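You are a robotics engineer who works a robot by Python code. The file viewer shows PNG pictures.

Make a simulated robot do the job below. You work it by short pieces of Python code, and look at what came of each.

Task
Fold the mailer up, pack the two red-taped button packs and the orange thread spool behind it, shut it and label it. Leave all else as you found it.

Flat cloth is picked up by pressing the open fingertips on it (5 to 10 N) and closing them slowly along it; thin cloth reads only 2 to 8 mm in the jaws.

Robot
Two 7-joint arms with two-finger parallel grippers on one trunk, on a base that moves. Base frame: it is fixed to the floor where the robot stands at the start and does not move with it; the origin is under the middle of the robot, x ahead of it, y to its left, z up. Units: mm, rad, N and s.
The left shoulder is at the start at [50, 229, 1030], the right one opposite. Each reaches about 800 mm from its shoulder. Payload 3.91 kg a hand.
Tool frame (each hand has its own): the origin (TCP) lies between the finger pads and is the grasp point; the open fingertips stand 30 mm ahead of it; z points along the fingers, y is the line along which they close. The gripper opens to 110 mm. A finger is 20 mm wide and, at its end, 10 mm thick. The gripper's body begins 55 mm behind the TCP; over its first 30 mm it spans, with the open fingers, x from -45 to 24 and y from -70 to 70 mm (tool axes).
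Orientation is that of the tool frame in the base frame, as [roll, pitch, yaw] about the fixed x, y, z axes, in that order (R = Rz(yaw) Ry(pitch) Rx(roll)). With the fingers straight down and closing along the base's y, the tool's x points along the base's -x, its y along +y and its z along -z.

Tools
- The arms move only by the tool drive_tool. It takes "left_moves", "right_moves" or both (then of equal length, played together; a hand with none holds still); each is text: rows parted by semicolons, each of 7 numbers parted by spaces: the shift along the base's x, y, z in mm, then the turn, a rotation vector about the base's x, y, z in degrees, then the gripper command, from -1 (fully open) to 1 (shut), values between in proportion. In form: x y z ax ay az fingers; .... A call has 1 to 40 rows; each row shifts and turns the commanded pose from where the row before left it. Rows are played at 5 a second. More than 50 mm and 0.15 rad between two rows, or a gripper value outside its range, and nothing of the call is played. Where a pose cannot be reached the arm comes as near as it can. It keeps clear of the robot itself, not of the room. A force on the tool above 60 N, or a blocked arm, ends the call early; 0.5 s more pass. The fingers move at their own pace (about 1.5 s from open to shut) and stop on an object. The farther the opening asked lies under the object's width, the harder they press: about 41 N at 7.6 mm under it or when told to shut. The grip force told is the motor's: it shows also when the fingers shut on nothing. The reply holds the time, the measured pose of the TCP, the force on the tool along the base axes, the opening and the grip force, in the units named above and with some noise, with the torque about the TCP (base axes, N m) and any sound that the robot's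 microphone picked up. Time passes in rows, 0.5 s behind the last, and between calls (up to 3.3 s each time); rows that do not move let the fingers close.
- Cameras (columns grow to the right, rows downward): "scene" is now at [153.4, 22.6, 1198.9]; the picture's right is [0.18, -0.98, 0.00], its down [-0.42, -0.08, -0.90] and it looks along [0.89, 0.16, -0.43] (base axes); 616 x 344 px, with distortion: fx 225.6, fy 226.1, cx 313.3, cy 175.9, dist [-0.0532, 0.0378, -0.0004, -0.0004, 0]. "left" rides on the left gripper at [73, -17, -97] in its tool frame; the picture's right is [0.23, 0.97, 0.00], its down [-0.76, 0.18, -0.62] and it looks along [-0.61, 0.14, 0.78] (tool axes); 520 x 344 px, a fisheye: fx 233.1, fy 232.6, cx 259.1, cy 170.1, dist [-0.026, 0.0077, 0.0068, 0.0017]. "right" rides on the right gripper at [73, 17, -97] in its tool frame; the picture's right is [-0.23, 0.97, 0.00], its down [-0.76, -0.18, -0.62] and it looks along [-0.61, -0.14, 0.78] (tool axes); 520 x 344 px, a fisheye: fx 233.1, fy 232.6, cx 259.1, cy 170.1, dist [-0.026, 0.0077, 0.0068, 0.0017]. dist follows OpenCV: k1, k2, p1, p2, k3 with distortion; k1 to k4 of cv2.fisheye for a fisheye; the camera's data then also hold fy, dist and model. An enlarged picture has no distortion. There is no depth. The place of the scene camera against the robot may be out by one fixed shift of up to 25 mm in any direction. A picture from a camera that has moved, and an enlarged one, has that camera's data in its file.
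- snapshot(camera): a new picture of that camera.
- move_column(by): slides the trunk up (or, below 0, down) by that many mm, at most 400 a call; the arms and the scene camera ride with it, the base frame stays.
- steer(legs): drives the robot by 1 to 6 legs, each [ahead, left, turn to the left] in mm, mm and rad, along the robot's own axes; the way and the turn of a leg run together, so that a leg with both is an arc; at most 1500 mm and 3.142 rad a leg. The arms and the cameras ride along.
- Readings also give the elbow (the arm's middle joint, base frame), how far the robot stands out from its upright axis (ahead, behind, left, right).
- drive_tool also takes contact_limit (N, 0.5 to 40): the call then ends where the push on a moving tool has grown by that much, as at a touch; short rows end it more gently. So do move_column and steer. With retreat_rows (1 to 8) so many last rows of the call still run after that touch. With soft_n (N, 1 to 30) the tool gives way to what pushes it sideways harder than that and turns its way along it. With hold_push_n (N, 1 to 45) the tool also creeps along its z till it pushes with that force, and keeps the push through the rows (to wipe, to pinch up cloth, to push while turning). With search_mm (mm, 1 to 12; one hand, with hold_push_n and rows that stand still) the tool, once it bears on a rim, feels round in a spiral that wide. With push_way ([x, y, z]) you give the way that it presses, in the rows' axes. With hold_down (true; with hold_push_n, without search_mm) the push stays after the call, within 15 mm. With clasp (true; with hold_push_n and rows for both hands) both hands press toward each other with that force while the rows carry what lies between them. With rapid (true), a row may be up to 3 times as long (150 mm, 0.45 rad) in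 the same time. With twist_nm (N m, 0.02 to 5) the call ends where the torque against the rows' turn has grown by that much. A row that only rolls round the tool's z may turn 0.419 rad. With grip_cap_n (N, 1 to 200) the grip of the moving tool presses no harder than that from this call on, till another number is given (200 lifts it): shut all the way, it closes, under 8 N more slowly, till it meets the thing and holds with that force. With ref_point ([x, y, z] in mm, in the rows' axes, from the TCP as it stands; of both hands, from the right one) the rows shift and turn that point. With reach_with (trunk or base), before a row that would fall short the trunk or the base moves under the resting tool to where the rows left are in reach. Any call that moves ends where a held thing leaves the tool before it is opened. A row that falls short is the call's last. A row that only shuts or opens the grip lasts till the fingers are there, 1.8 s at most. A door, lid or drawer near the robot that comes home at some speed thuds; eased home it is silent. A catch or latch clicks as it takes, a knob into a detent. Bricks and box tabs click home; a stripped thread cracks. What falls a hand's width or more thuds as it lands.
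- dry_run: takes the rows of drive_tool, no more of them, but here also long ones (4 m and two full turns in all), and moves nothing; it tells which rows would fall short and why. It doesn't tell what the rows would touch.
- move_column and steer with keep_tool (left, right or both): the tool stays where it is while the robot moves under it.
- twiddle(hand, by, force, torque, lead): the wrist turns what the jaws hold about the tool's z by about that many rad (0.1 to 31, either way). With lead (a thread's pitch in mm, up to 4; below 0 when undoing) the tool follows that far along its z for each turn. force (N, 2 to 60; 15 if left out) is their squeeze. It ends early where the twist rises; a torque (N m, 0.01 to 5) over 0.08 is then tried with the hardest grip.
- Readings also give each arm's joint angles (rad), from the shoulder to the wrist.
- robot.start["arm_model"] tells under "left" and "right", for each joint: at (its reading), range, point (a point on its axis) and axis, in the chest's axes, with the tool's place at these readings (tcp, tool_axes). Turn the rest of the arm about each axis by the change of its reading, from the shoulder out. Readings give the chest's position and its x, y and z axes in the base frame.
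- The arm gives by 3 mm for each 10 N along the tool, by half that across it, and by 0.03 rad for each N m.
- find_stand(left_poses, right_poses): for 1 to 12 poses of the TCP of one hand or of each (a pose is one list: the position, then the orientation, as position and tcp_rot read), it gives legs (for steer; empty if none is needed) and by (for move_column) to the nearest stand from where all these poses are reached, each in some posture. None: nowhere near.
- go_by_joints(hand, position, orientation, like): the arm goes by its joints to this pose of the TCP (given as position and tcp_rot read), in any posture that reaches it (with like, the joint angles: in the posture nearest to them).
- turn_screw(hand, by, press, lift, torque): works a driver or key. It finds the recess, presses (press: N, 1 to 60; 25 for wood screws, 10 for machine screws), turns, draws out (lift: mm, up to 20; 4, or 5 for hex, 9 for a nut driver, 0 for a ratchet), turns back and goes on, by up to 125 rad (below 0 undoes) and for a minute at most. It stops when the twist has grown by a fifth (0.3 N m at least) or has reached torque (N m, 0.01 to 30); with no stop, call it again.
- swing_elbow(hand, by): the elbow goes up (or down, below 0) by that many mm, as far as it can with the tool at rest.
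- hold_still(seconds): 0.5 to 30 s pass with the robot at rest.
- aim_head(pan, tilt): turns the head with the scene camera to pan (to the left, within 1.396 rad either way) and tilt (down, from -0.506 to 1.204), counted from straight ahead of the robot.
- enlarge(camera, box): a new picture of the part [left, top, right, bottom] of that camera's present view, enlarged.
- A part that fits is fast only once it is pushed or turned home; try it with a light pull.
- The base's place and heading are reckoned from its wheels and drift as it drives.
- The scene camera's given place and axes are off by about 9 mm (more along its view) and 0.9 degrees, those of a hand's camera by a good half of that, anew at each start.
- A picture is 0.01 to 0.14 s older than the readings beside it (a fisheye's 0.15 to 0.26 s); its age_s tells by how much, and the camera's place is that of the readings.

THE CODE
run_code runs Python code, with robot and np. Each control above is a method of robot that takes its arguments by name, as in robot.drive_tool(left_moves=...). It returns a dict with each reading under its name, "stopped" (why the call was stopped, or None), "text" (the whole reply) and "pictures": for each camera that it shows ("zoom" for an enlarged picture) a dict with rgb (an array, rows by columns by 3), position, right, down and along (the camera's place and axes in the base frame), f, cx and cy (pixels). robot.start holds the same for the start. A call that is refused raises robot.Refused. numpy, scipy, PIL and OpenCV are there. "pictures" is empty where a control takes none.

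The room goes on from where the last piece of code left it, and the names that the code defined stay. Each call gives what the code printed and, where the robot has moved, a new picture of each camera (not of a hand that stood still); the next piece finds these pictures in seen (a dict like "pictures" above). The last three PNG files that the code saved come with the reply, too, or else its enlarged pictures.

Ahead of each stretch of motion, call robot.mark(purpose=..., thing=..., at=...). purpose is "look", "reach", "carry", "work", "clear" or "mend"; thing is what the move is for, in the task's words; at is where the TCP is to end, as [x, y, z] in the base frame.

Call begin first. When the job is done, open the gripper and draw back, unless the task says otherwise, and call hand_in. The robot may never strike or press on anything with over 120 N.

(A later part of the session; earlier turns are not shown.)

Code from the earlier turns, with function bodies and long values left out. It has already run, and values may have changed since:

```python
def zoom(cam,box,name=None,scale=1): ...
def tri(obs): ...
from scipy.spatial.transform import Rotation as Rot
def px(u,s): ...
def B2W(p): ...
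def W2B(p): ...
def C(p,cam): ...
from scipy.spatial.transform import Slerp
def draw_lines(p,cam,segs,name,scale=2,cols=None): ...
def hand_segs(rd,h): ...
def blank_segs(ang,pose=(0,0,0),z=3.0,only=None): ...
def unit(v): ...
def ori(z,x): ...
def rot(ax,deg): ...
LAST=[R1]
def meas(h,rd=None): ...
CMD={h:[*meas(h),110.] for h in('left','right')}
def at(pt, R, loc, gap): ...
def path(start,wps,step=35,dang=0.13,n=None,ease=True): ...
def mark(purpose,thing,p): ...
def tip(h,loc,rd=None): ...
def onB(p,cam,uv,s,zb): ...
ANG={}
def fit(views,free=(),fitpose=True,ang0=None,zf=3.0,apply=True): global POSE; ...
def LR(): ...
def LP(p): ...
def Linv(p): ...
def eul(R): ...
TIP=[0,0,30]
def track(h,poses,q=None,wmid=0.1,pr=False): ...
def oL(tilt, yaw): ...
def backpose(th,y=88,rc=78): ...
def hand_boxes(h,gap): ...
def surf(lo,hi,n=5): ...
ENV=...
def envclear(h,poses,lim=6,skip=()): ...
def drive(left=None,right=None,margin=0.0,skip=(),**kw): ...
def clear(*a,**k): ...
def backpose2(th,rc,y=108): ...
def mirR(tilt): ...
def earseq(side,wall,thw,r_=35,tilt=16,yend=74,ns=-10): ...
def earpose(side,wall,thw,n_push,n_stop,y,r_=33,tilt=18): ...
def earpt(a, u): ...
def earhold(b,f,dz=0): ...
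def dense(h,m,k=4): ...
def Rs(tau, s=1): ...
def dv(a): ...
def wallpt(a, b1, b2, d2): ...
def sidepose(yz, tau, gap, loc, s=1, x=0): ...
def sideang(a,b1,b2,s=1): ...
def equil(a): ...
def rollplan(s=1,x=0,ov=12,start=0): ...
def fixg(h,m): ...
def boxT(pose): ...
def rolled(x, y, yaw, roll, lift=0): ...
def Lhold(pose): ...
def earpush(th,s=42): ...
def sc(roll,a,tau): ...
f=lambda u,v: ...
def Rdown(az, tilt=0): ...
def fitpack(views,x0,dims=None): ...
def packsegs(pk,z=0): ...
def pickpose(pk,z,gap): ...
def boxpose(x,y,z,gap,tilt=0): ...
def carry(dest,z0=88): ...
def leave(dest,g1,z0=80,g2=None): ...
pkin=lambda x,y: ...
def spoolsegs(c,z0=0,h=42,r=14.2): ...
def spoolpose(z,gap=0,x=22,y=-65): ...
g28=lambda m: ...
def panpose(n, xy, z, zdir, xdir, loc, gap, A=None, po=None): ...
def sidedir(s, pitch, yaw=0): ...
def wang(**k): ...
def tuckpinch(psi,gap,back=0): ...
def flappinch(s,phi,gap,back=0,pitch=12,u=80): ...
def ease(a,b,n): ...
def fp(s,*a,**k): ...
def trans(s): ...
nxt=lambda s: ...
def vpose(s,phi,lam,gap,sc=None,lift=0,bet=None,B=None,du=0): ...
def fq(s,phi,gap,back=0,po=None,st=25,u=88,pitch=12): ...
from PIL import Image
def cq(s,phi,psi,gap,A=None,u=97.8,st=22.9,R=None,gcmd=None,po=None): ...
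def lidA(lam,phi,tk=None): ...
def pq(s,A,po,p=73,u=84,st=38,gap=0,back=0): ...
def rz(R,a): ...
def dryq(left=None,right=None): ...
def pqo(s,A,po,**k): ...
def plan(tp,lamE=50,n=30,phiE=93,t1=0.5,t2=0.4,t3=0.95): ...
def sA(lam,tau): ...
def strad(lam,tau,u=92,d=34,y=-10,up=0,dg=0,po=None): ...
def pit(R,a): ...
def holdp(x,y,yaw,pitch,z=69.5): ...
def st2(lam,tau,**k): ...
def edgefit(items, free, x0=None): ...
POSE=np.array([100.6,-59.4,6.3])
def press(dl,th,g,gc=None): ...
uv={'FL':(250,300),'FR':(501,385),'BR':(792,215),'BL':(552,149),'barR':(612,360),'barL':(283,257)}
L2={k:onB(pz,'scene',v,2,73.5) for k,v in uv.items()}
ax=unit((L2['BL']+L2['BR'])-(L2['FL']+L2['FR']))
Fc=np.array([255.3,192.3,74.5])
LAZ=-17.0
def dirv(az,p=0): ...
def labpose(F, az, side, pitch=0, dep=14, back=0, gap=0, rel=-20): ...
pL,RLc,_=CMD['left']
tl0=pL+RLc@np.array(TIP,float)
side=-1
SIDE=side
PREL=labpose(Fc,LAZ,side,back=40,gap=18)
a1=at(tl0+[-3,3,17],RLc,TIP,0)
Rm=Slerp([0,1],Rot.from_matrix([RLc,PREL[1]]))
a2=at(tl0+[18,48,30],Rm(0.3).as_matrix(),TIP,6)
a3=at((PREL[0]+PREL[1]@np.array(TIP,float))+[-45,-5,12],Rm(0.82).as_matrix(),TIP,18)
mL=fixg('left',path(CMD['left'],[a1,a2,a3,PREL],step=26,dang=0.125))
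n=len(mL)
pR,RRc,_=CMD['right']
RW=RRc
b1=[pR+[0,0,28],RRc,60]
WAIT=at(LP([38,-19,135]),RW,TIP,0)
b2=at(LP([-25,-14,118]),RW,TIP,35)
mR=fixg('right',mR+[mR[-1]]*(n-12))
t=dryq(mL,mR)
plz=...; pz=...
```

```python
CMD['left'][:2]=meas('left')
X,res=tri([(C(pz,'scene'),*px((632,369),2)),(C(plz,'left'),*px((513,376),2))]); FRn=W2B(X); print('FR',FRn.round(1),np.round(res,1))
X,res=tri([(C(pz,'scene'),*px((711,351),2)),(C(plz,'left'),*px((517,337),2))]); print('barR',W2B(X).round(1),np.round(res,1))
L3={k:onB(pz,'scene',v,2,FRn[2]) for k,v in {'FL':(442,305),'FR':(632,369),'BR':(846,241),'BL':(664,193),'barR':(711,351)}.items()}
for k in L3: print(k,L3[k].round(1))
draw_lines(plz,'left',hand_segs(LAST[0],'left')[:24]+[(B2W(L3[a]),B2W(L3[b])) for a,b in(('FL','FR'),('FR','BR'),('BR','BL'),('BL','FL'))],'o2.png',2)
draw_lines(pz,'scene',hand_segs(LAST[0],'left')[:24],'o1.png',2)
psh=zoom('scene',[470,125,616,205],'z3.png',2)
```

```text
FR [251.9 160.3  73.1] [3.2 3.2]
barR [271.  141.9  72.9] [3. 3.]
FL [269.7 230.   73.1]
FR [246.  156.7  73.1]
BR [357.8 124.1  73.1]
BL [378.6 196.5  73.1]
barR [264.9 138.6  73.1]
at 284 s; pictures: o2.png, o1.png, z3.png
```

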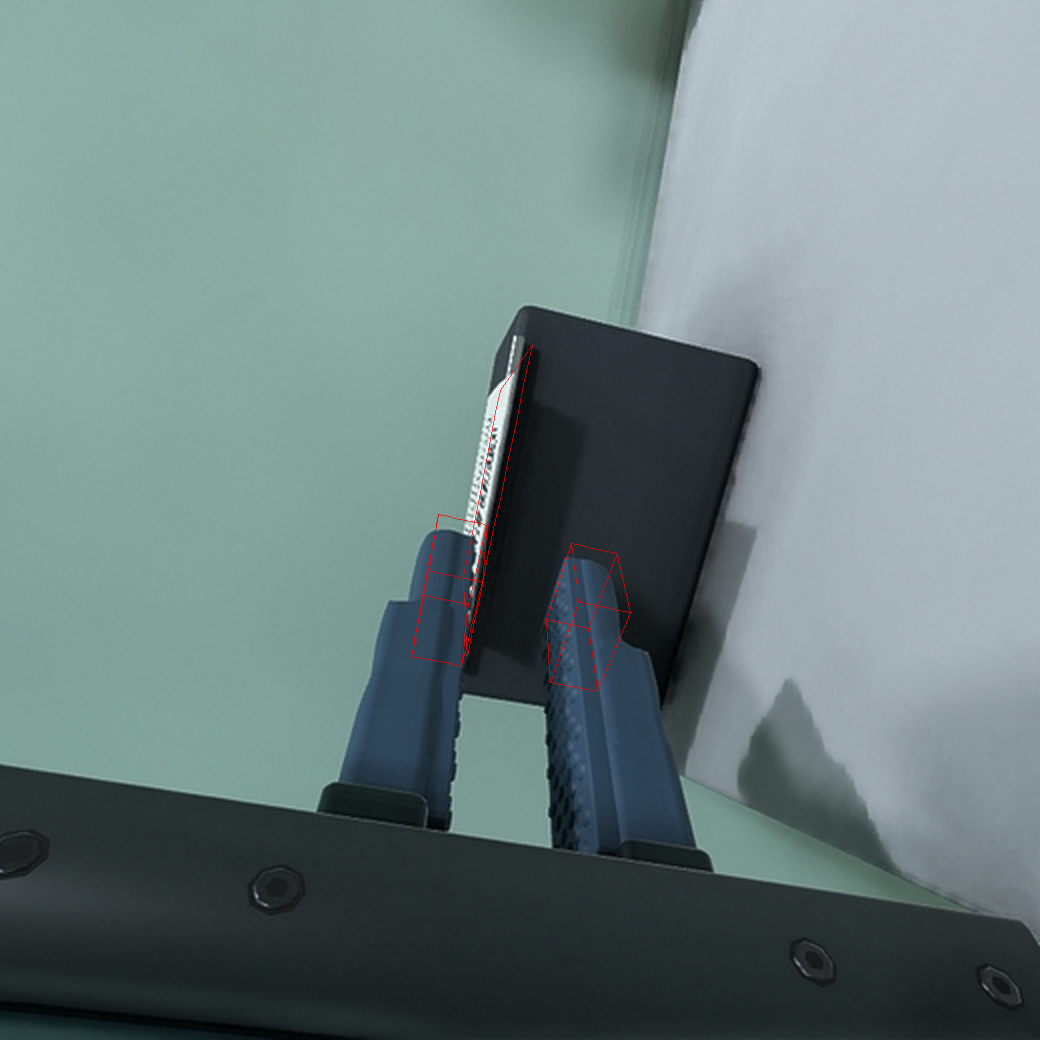

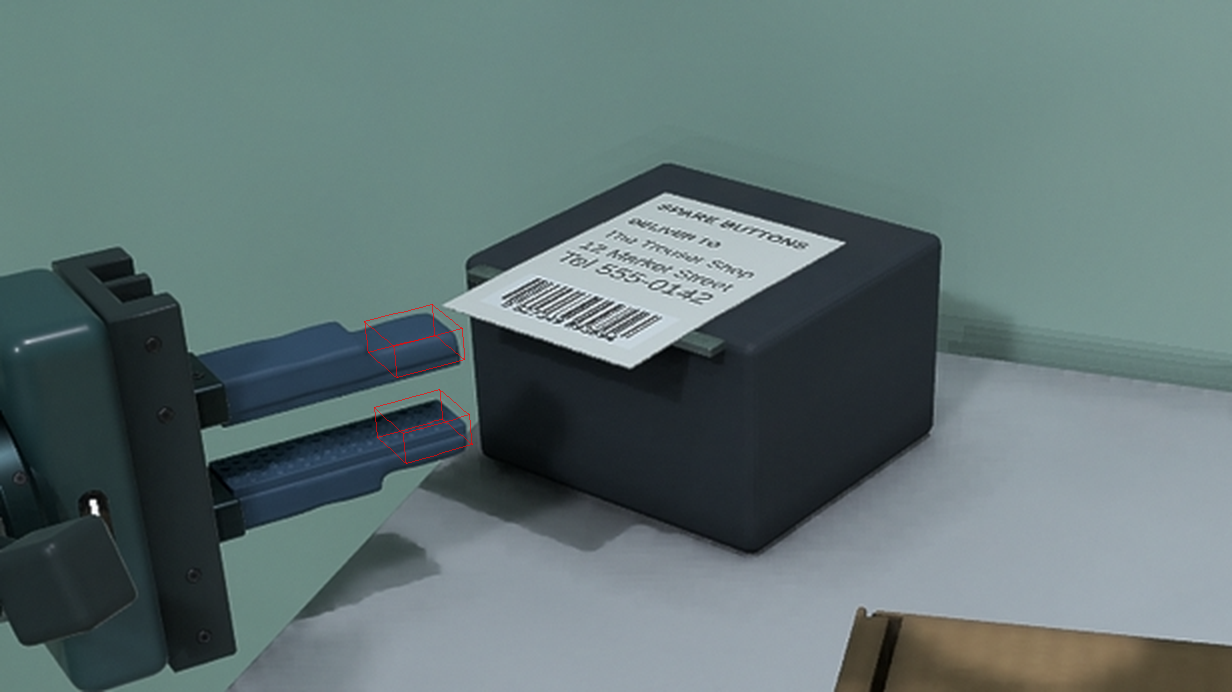

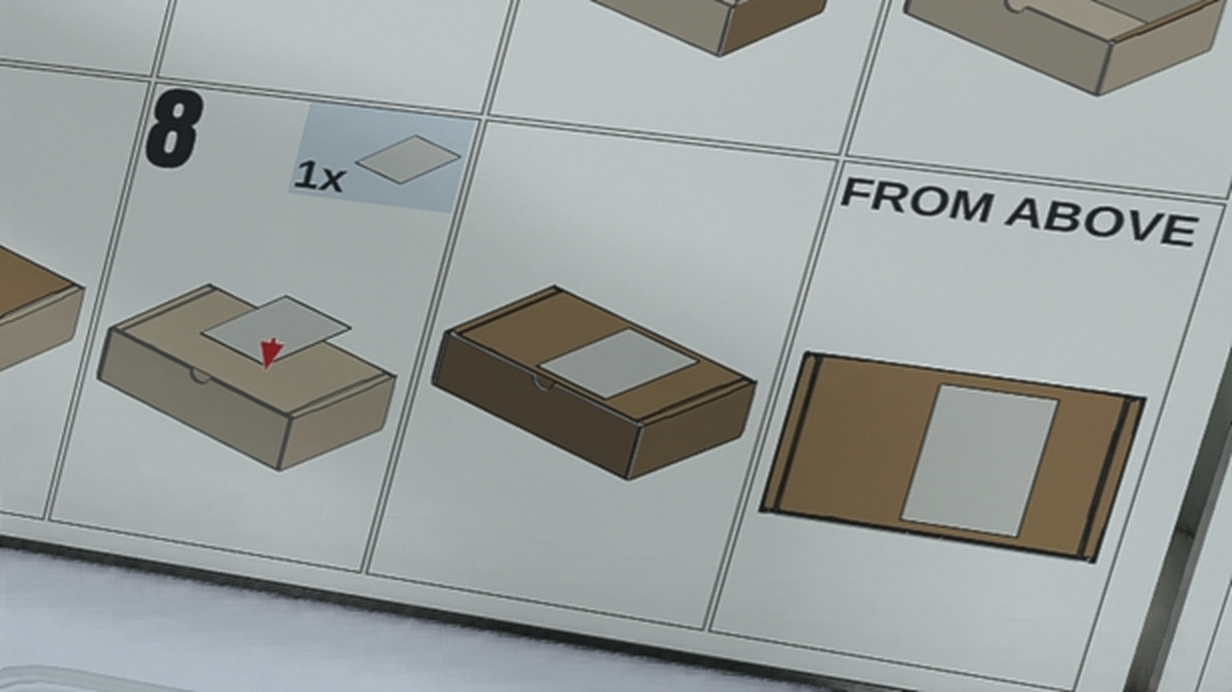

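```python
import cv2
Hm=cv2.getPerspectiveTransform(np.float32([(806,352),(1145,398),(1095,562),(760,511)]),np.float32([(67.5,109.5),(67.5,-109.5),(-67.5,-109.5),(-67.5,109.5)]))
Q=cv2.perspectiveTransform(np.float32([[(941,384),(1058,400),(1018,537),(901,519)]]),Hm)[0]; print(Q.round(1),Q.mean(0))
Fc=np.array([258.5,194,74.5]); LAZ=-17.2
GRA=labpose(Fc,LAZ,SIDE,gap=18)
mid=labpose(Fc,LAZ,SIDE,gap=18,back=24)
mL=path(CMD['left'],[mid,GRA],n=5)
t=dryq(left=mL); print(t)
mark('reach','label',GRA[0])
r=drive(left=mL,skip=('label','dispenser'),contact_limit=5)
plz=zoom('left',[180,70,340,220],'z2.png',2)
pz=zoom('scene',[265,105,340,160],'z1.png',2)
```

```text
[[ 56.5  18. ]
 [ 56.6 -57.2]
 [-56.9 -58. ]
 [-56.6  18.1]] [ -0.10264587 -19.778236  ]
every row is in reach
t=286.2 stopped=None
left p=[247.9 208.3  74. ] err=[-0.1  0.3 -0.5] aerr=[ 0.1 -0.1  0.3] gap=18.1 gf=0.0 F=[-0.1 -0.1 -0.2] T=[ 0.01 -0.04 -0.02] q=[ 1.5   0.79 -2.05  0.97  0.94  0.68  2.35]
right p=[133.9 -75.5 163.5] err=[ 1.  -0.7 -0.5] aerr=[ 0.1  0.5 -0.1] gap=0.0 gf=29.9 F=[ 0.4 -0.2 -0.5] T=[ 0.03  0.02 -0.02] q=[ 1.99 -0.03 -1.95  0.94 -1.18  1.36 -0.78]
left joints allow a turn about the tool's z of: [6.109, -0.698]
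stops so far: 2, the hardest at 63 N
chest z 1030.5
at 286 s; pictures: scene, left, z2.png, z1.png
```

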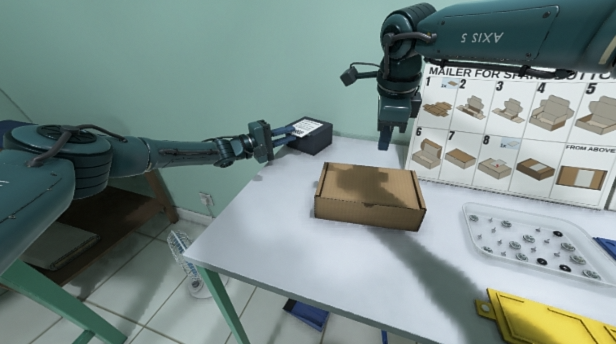

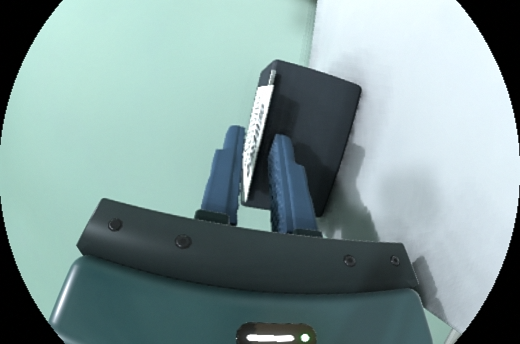

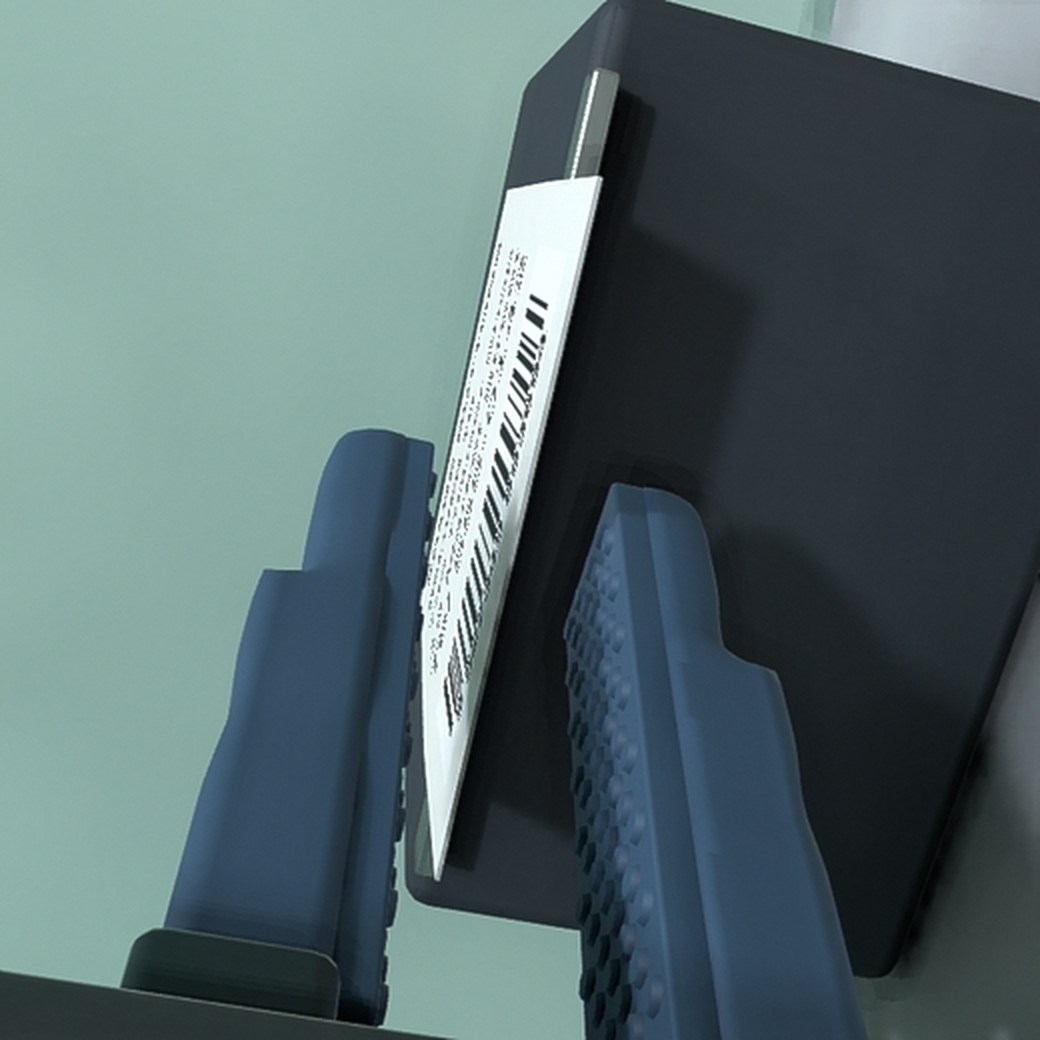

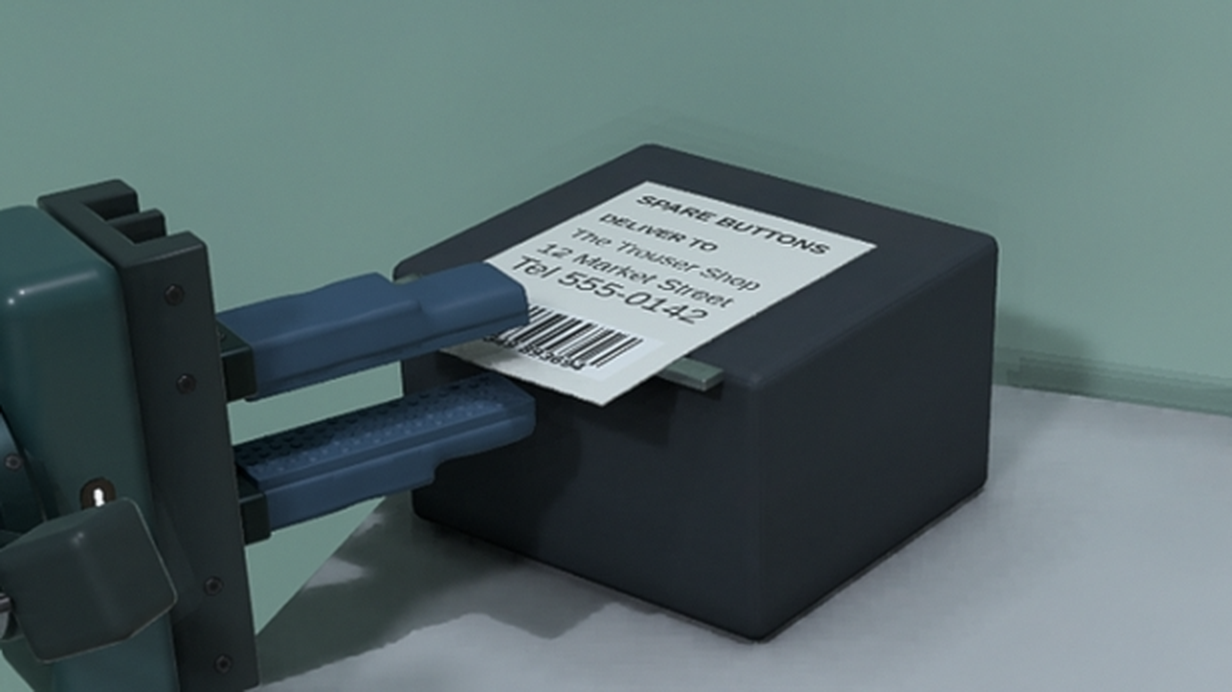

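```python
g=[CMD['left'][0],CMD['left'][1],0.0]
mark('reach','label',g[0])
r=drive(left=[g,g],skip=('label','dispenser'),quiet=True); print(LAST[0]['left_finger_gap'],LAST[0]['left_force'] if 'left_force' in LAST[0] else '')
a=dirv(LAZ)
m=[[g[0]-a*d+[0,0,z],g[1],0.0] for d,z in((3,1),(9,3.5),(17,8),(24,14),(28,18))]
mark('carry','label',m[-1][0])
r=drive(left=m,skip=('label','dispenser'),contact_limit=10)
plz=zoom('left',[180,50,340,220],'z2.png',2)
pz=zoom('scene',[255,100,340,160],'z1.png',2)
```

```text
0.3 
t=288.8 stopped=None
left p=[221.5 216.7  91.6] err=[ 0.3  0.4 -0.9] aerr=[ 0.1 -0.3  0.4] gap=0.3 gf=40.6 F=[-0.4  0.1  0. ] T=[ 0.01 -0.01  0.04] q=[ 1.58  0.91 -2.09  1.16  0.97  0.64  2.29]
right p=[133.9 -75.5 163.4] err=[ 0.9 -0.7 -0.6] aerr=[ 0.1  0.5 -0.1] gap=0.0 gf=29.6 F=[-0.1 -0.8  0.4] T=[-0.01  0.   -0.01] q=[ 1.99 -0.03 -1.95  0.94 -1.18  1.36 -0.78]
left joints allow a turn about the tool's z of: [6.283, -0.698]
stops so far: 2, the hardest at 63 N
chest z 1029.1
at 289 s; pictures: scene, left, z2.png, z1.png
```

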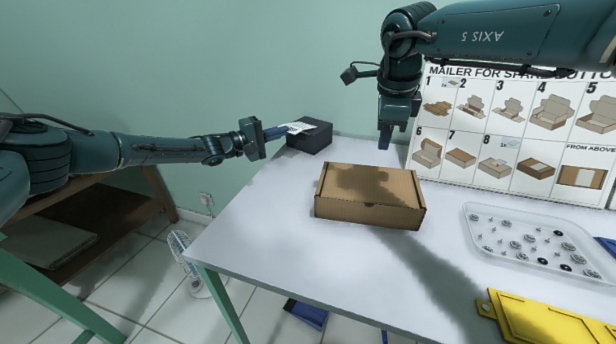

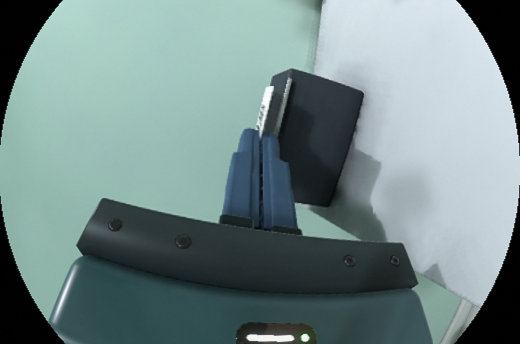

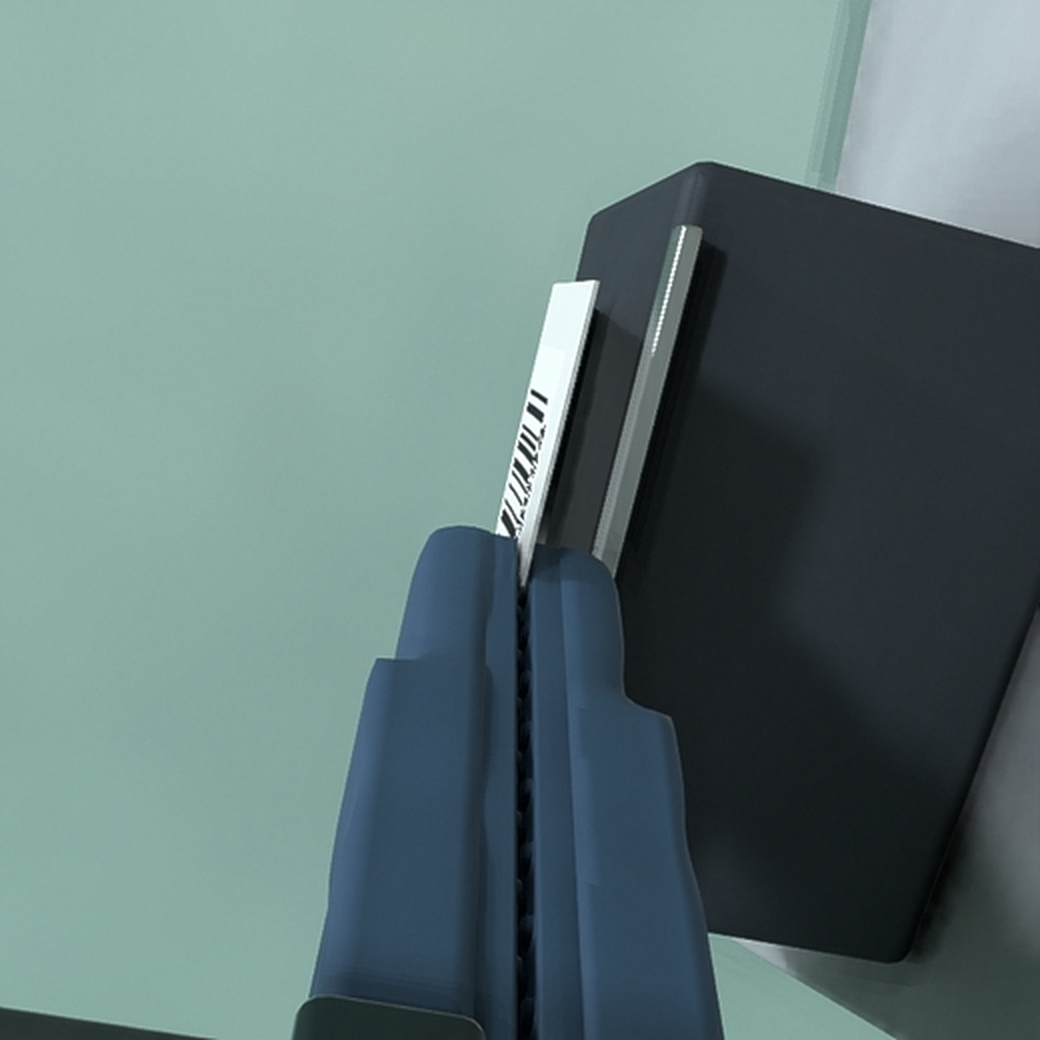

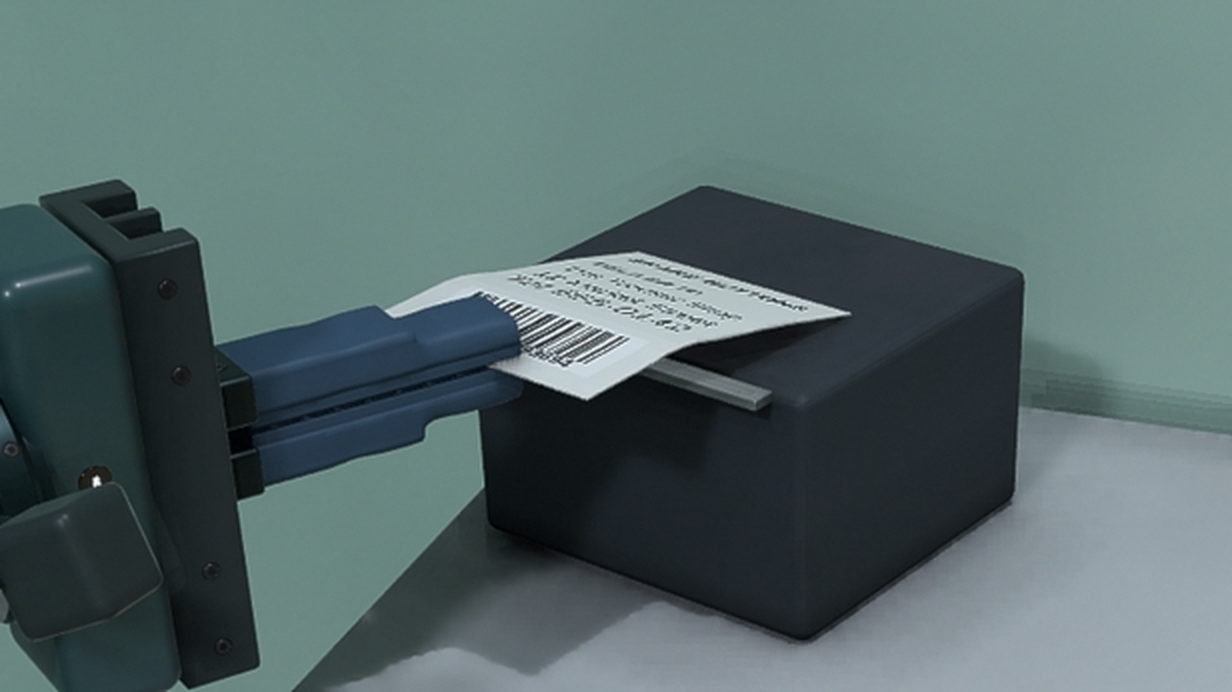

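```python
HOV=labpose(LP([-56,-19.8,118]),POSE[2],SIDE)
w1=labpose(Fc-a*55+[0,-6,42],LAZ+1,SIDE)
w2=labpose([115,60,126],-4,SIDE)
mL=path(CMD['left'],[w1,w2,HOV],step=28)
print(len(mL),envclear('left',mL,lim=15,skip=('label',)),clear('left',mL,ANG,POSE))
PL=labpose(LP([-56,-19.8,80]),POSE[2],SIDE,pitch=4)
t=dryq(left=mL+[PL]); print(t)
if t.startswith('every'):
    mark('carry','label',PL[0])
    r=drive(left=mL,skip=('label',))
    ps=zoom('scene',[300,130,450,250],'z1.png',2)
    pr=robot.snapshot(camera='right')['pictures']['right']; Image.fromarray(pr['rgb']).resize((1560,1032),Image.LANCZOS).save('s_right.png')
    plz=zoom('left',[180,30,400,240],'z2.png',2)
```

```text
16 [] []
every row is in reach
t=292.4 stopped=None
left p=[ 32.3 -75.1 118.8] err=[0.4 1.5 0.8] aerr=[-0.1 -0.1  0.3] gap=0.3 gf=41.0 F=[ 0.8  0.8 -0.2] T=[-0.01  0.05  0.01] q=[ 1.46  0.49 -1.88  2.18  2.84  1.51  0.24]
right p=[134.1 -75.5 163.1] err=[ 1.1 -0.7 -0.9] aerr=[ 0.1  0.5 -0.1] gap=0.0 gf=29.3 F=[-0.2 -0.3 -0.4] T=[ 0.    0.   -0.01] q=[ 2.   -0.04 -1.96  0.94 -1.17  1.35 -0.78]
left joints allow a turn about the tool's z of: [3.316, -4.014]
stops so far: 2, the hardest at 63 N
chest z 1029.8
at 292 s; pictures: scene, left, z1.png, s_right.png, z2.png
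```

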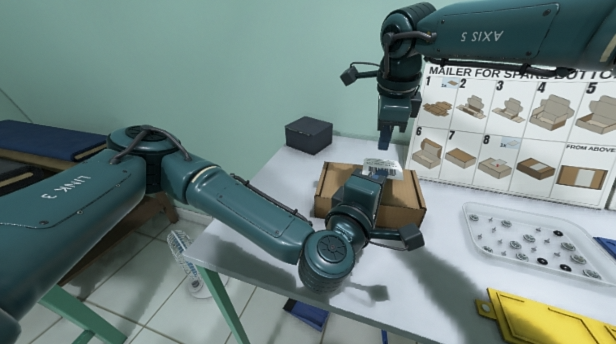

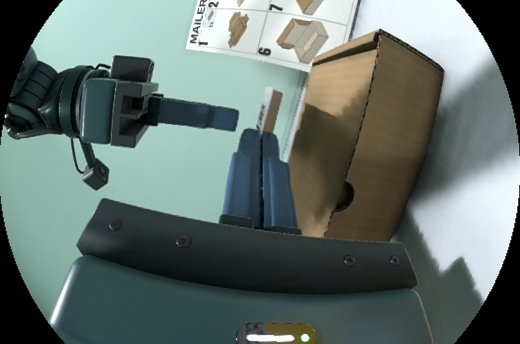

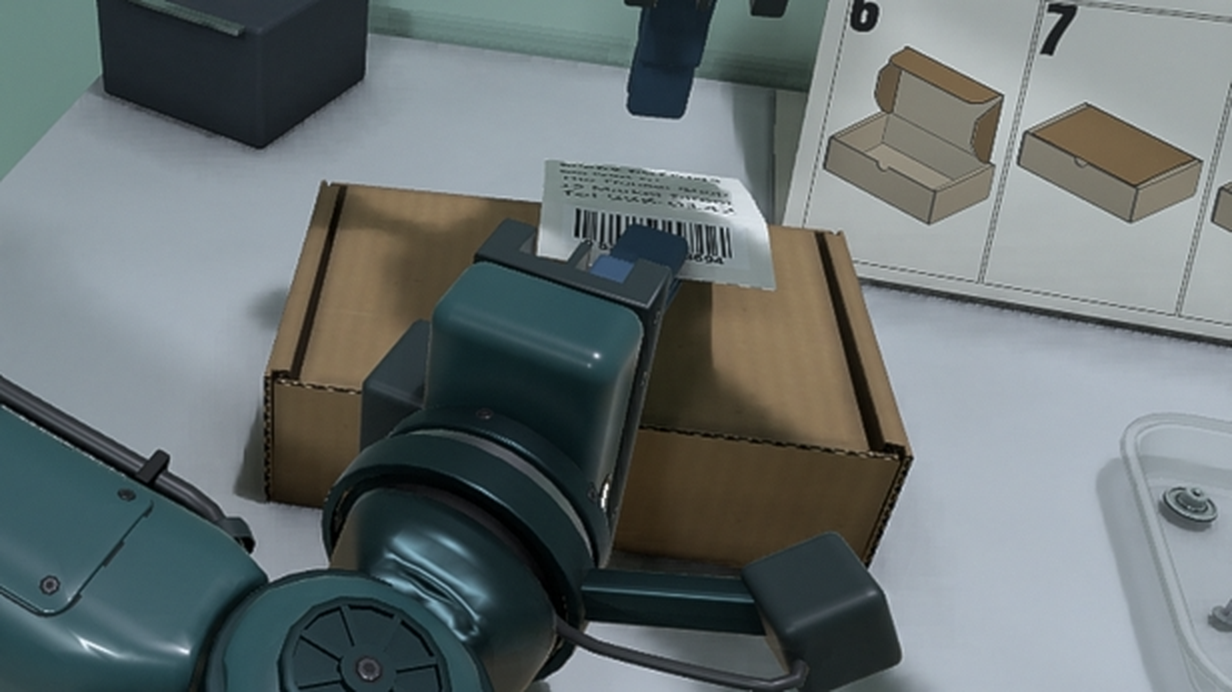

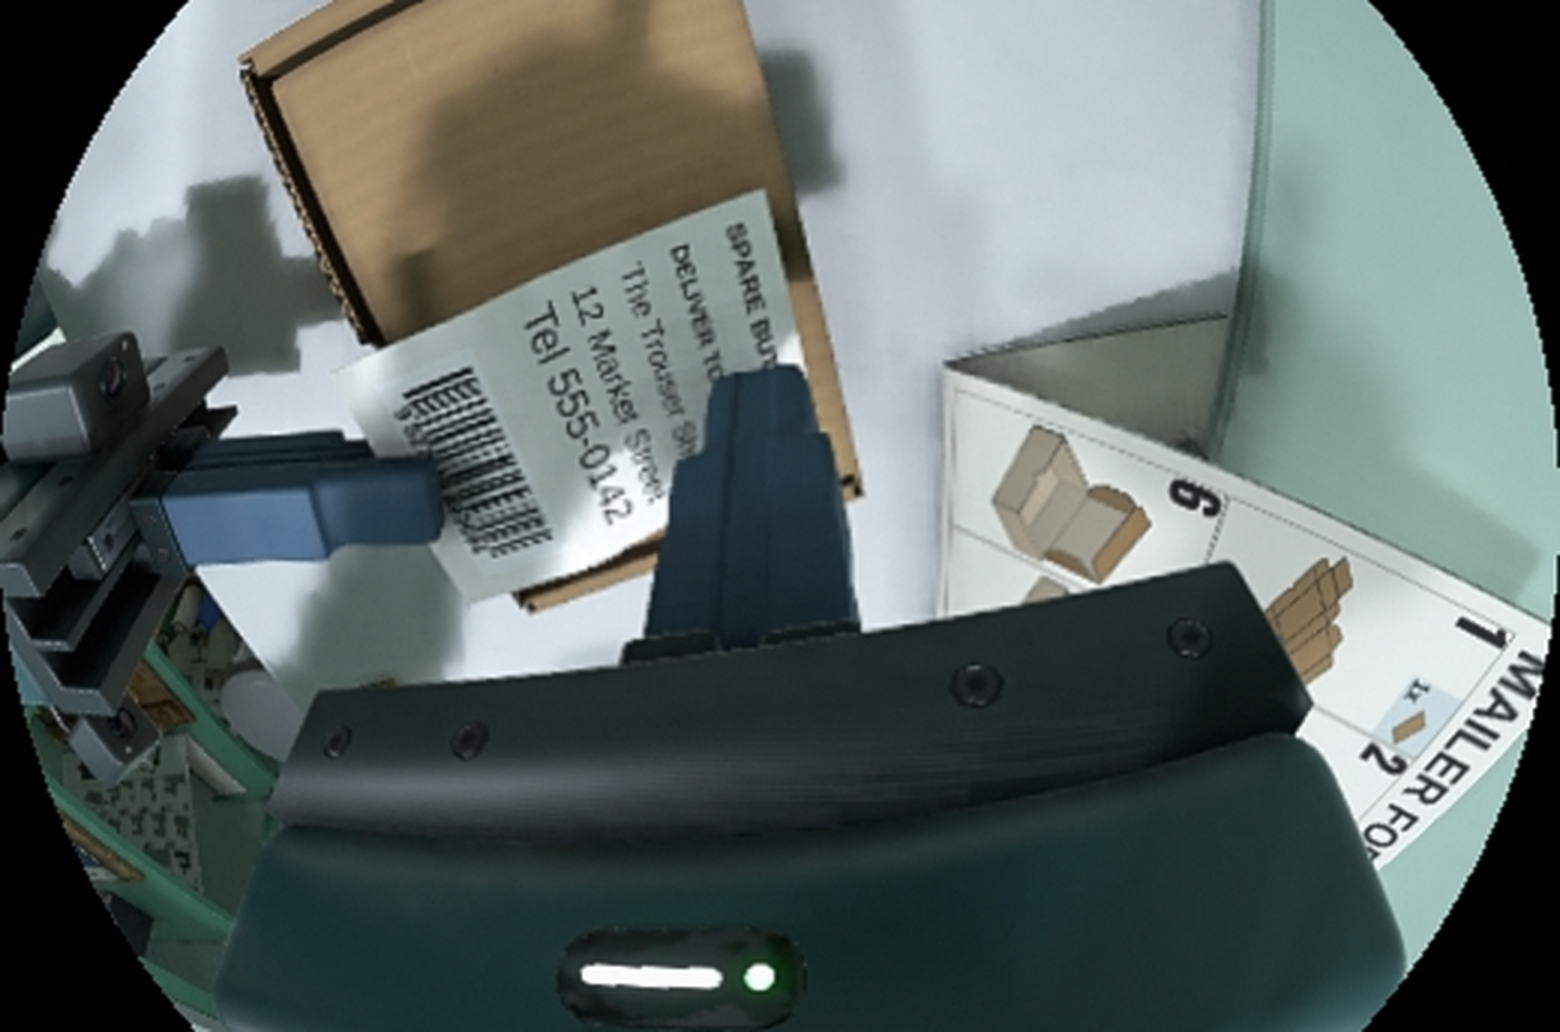

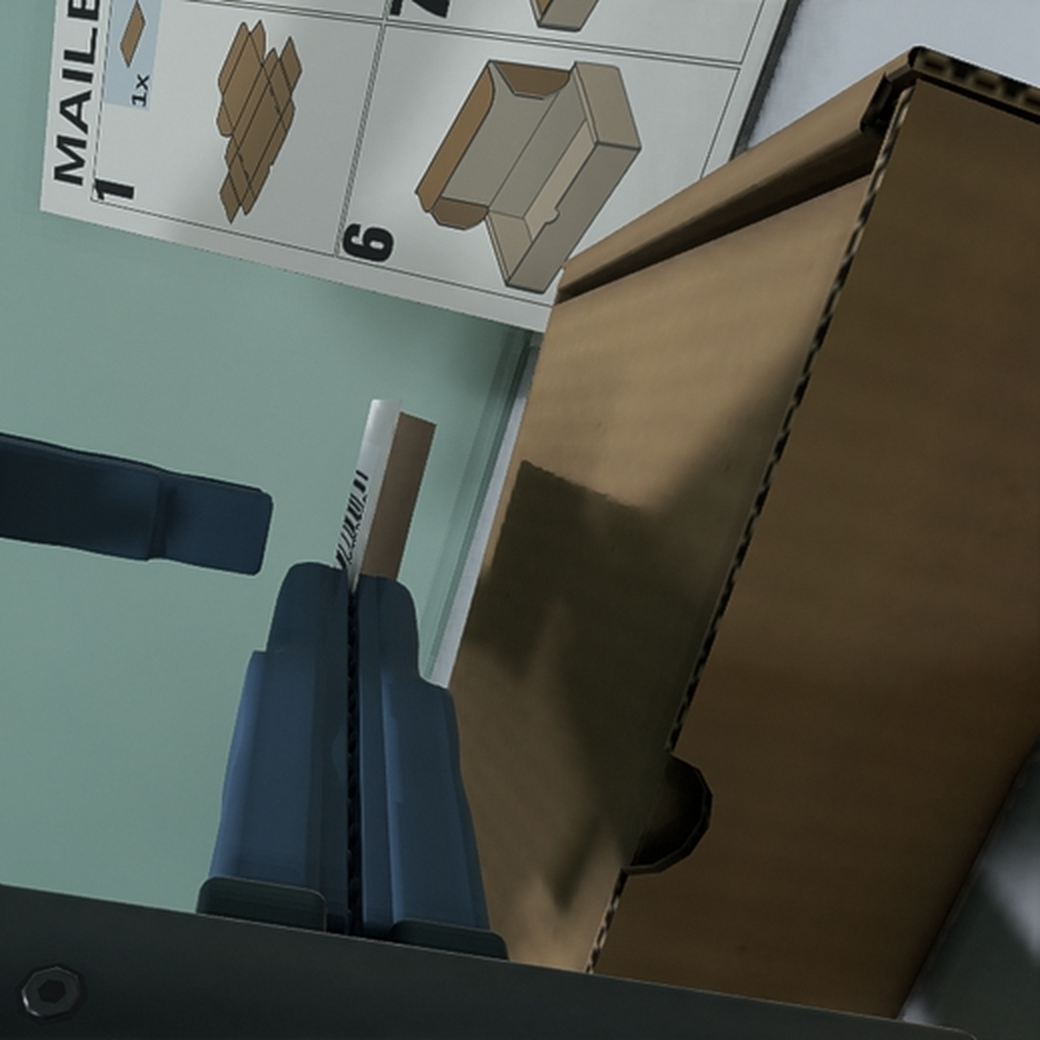

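```python
V=[(ps,'scene',2,{('oL',-67.4,171,0):(264,377),('oR',-67.4,-171,0):(913,457),('F',-66,105,0):(275,500),('lid',128.5,97,0):(345,187),('lid',128.5,-97,0):(815,232)}),
   (pr,'right',3,{('oL',-67.4,171,0):(239,62),('oR',-67.4,-171,0):(526,614),('oR',67.4,-171,0):(863,497),('lid',257,97,0):(271,86)})]
a_,po=fit(V,free=('lid',),apply=False)
def T3(obs): 
    X,res=tri([(C(p,c),*px(uv,s)) for p,c,uv,s in obs]); return W2B(X),np.round(res,1)
def loc(P,po): return rot([0,0,1],-po[2])@(P-[po[0],po[1],0])
LB={}
for k,obs in {'FR':[(pr,'right',(469,604),3),(ps,'scene',(776,290),2)],'FR3':[(pr,'right',(469,604),3),(plz,'left',(401,402),2)],'FL':[(pr,'right',(331,371),3),(ps,'scene',(537,262),2)],'BL':[(pr,'right',(765,189),3),(ps,'scene',(546,160),2)],'BR':[(ps,'scene',(738,178),2),(plz,'left',(436,423),2)]}.items():
    X,res=T3(obs); LB[k]=X; print(k,loc(X,po).round(1),res)
for k,uv in(('FL',(331,371)),('FR',(469,604))): print(k,loc(onB(pr,'right',uv,3,tip('left',TIP)[2]),po).round(1))
print('tips',loc(tip('left',TIP),po).round(1), 'Rtips',loc(tip('right',TIP),po).round(1))
draw_lines(pr,'right',blank_segs(a_,po,z=0,only=['lid','F','tL','tR'])+hand_segs(LAST[0],'left')[:24],'o3.png',3)
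```

```text
pose [100.5  -58.09   7.97] {'lid': 95.5} res {"('oL', -67.4, 171, 0)": 2.3, "('oR', -67.4, -171, 0)": 1.5, "('F', -66, 105, 0)": 0.8, "('lid', 128.5, 97, 0)": 2.4, "('lid', 128.5, -97, 0)": 2.3, "('oR', 67.4, -171, 0)": 1.1, "('lid', 257, 97, 0)": 0.2}
FR [-54.9 -56.  115.8] [0.1 0.1]
FR3 [-53.  -53.7 119.2] [0.3 0.3]
FL [-52.1  19.5 115.2] [0. 0.]
BL [57.5 14.7 90.6] [0.1 0.1]
BR [ 48.8 -59.   95.3] [0.5 0.5]
FL [-50.1  20.4 118.9]
FR [-53.1 -53.6 118.9]
tips [-42.  -18.3 118.9] Rtips [ 38.1 -22.2 134. ]
at 292 s; pictures: o3.png
```

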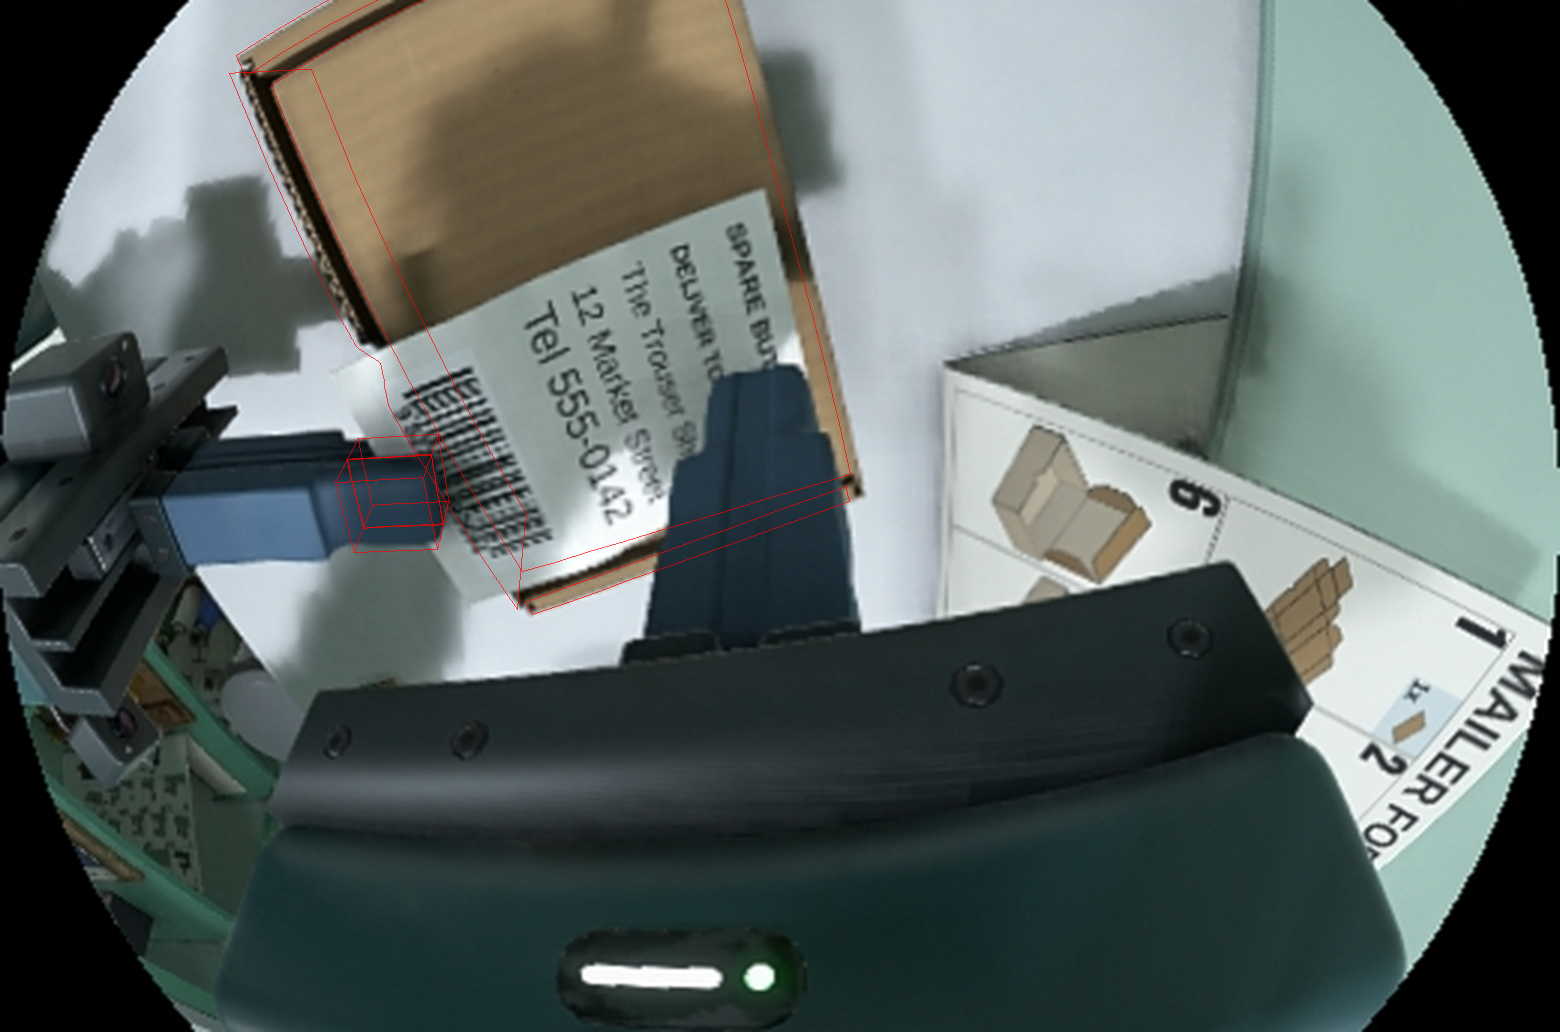

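```python
POSE=np.array([100.5,-58.3,7.8]); ANG['lid']=92
ex=LR()[:,0]; ey=LR()[:,1]
F0=(LB['FL']+LB['FR'])/2; F0[2]=tip('left',TIP)[2]; e=LB['FL']-LB['FR']; az0=np.degrees(np.arctan2(-e[0],e[1]))-0.15; print(F0.round(1),az0)
pL,RLc,_=CMD['left']; R0=rot([0,0,1],az0)
def lay(x,z,pitch,gap=0.0,back=0):
    Rn=LR()@rot([0,1,0],pitch); D=Rn@R0.T
    P=[LP([x,-19.8,z])+D@(pL-F0),D@RLc,gap]; P[0]=P[0]-P[1][:,2]*back; return P
mL=path(CMD['left'],[lay(-52.8,100,0),lay(-52.8,92,0),lay(-54.3,84,5),lay(-55.3,78.3,11)],n=10)
RP=LR()@rot([0,1,0],-6)@np.array([[0,1,0],[1,0,0],[0,0,-1.]])
print((RP.T@CMD['right'][1]).round(2))
def rp(x,y,z): return at(LP([x,y,z]),RP,TIP,0)
mR=path(CMD['right'],[rp(41,-19.8,78)],n=8); mR=[CMD['right']]*2+mR
print(clear('left',mL[-1:],ANG,POSE),Linv(mL[-1][0]+mL[-1][1]@np.array(TIP,float)).round(1))
out=[lay(-55.3,81,11,7,d) for d in(0,15,40)]
print(dryq(mL+out,mR+[rp(41,-19.8,64),rp(41,5,64),rp(41,-45,64)]))
t=dryq(mL,mR)
if t.startswith('every'):
    mark('carry','label',mL[-1][0])
    r=drive(mL,mR,skip=('label',),contact_limit=6)
    ps=zoom('scene',[300,130,450,250],'z1.png',2)
    pr=robot.snapshot(camera='right')['pictures']['right']; Image.fromarray(pr['rgb']).resize((1560,1032),Image.LANCZOS).save('s_right.png')
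    plz=zoom('left',[180,30,400,240],'z2.png',2)
```

```text
[ 50.1 -83.5 118.9] 5.718026836077063
[[ 1.   -0.02 -0.01]
 [ 0.02  0.99  0.15]
 [ 0.01 -0.15  0.99]]
[(-0.8, ('f+u', 'F'), 0), (3.6, ('f+', 'lid'), 0), (3.6, ('f+u', 'lid'), 0), (3.6, ('f+u', 'tuck'), 0), (3.8, ('f+', 'F'), 0), (7.4, ('f+', 'tuck'), 0)] [-44.8 -21.   75.4]
every row is in reach
t=296.0 stopped=None
left p=[ 31.1 -78.1  81.9] err=[1.  1.  1.1] aerr=[-0.2 -0.3  0.3] gap=0.3 gf=41.4 F=[0.  0.1 0.8] T=[ 0.02 -0.01 -0.02] q=[ 1.03  0.49 -1.46  2.16  2.85  1.43 -0.09]
right p=[142.4 -72.2 106. ] err=[ 1.7  0.6 -1.8] aerr=[0.2 0.4 0.1] gap=0.0 gf=29.4 F=[0.1 0.1 0.2] T=[ 0.02  0.01 -0.03] q=[ 1.84 -0.13 -1.96  0.69 -1.13  1.44 -0.94]
left joints allow a turn about the tool's z of: [2.793, -2.967]
right joints allow a turn about the tool's z of: [4.014, -2.094]
stops so far: 2, the hardest at 63 N
chest z 1029.3
at 296 s; pictures: scene, right, left, z1.png, s_right.png, z2.png
```

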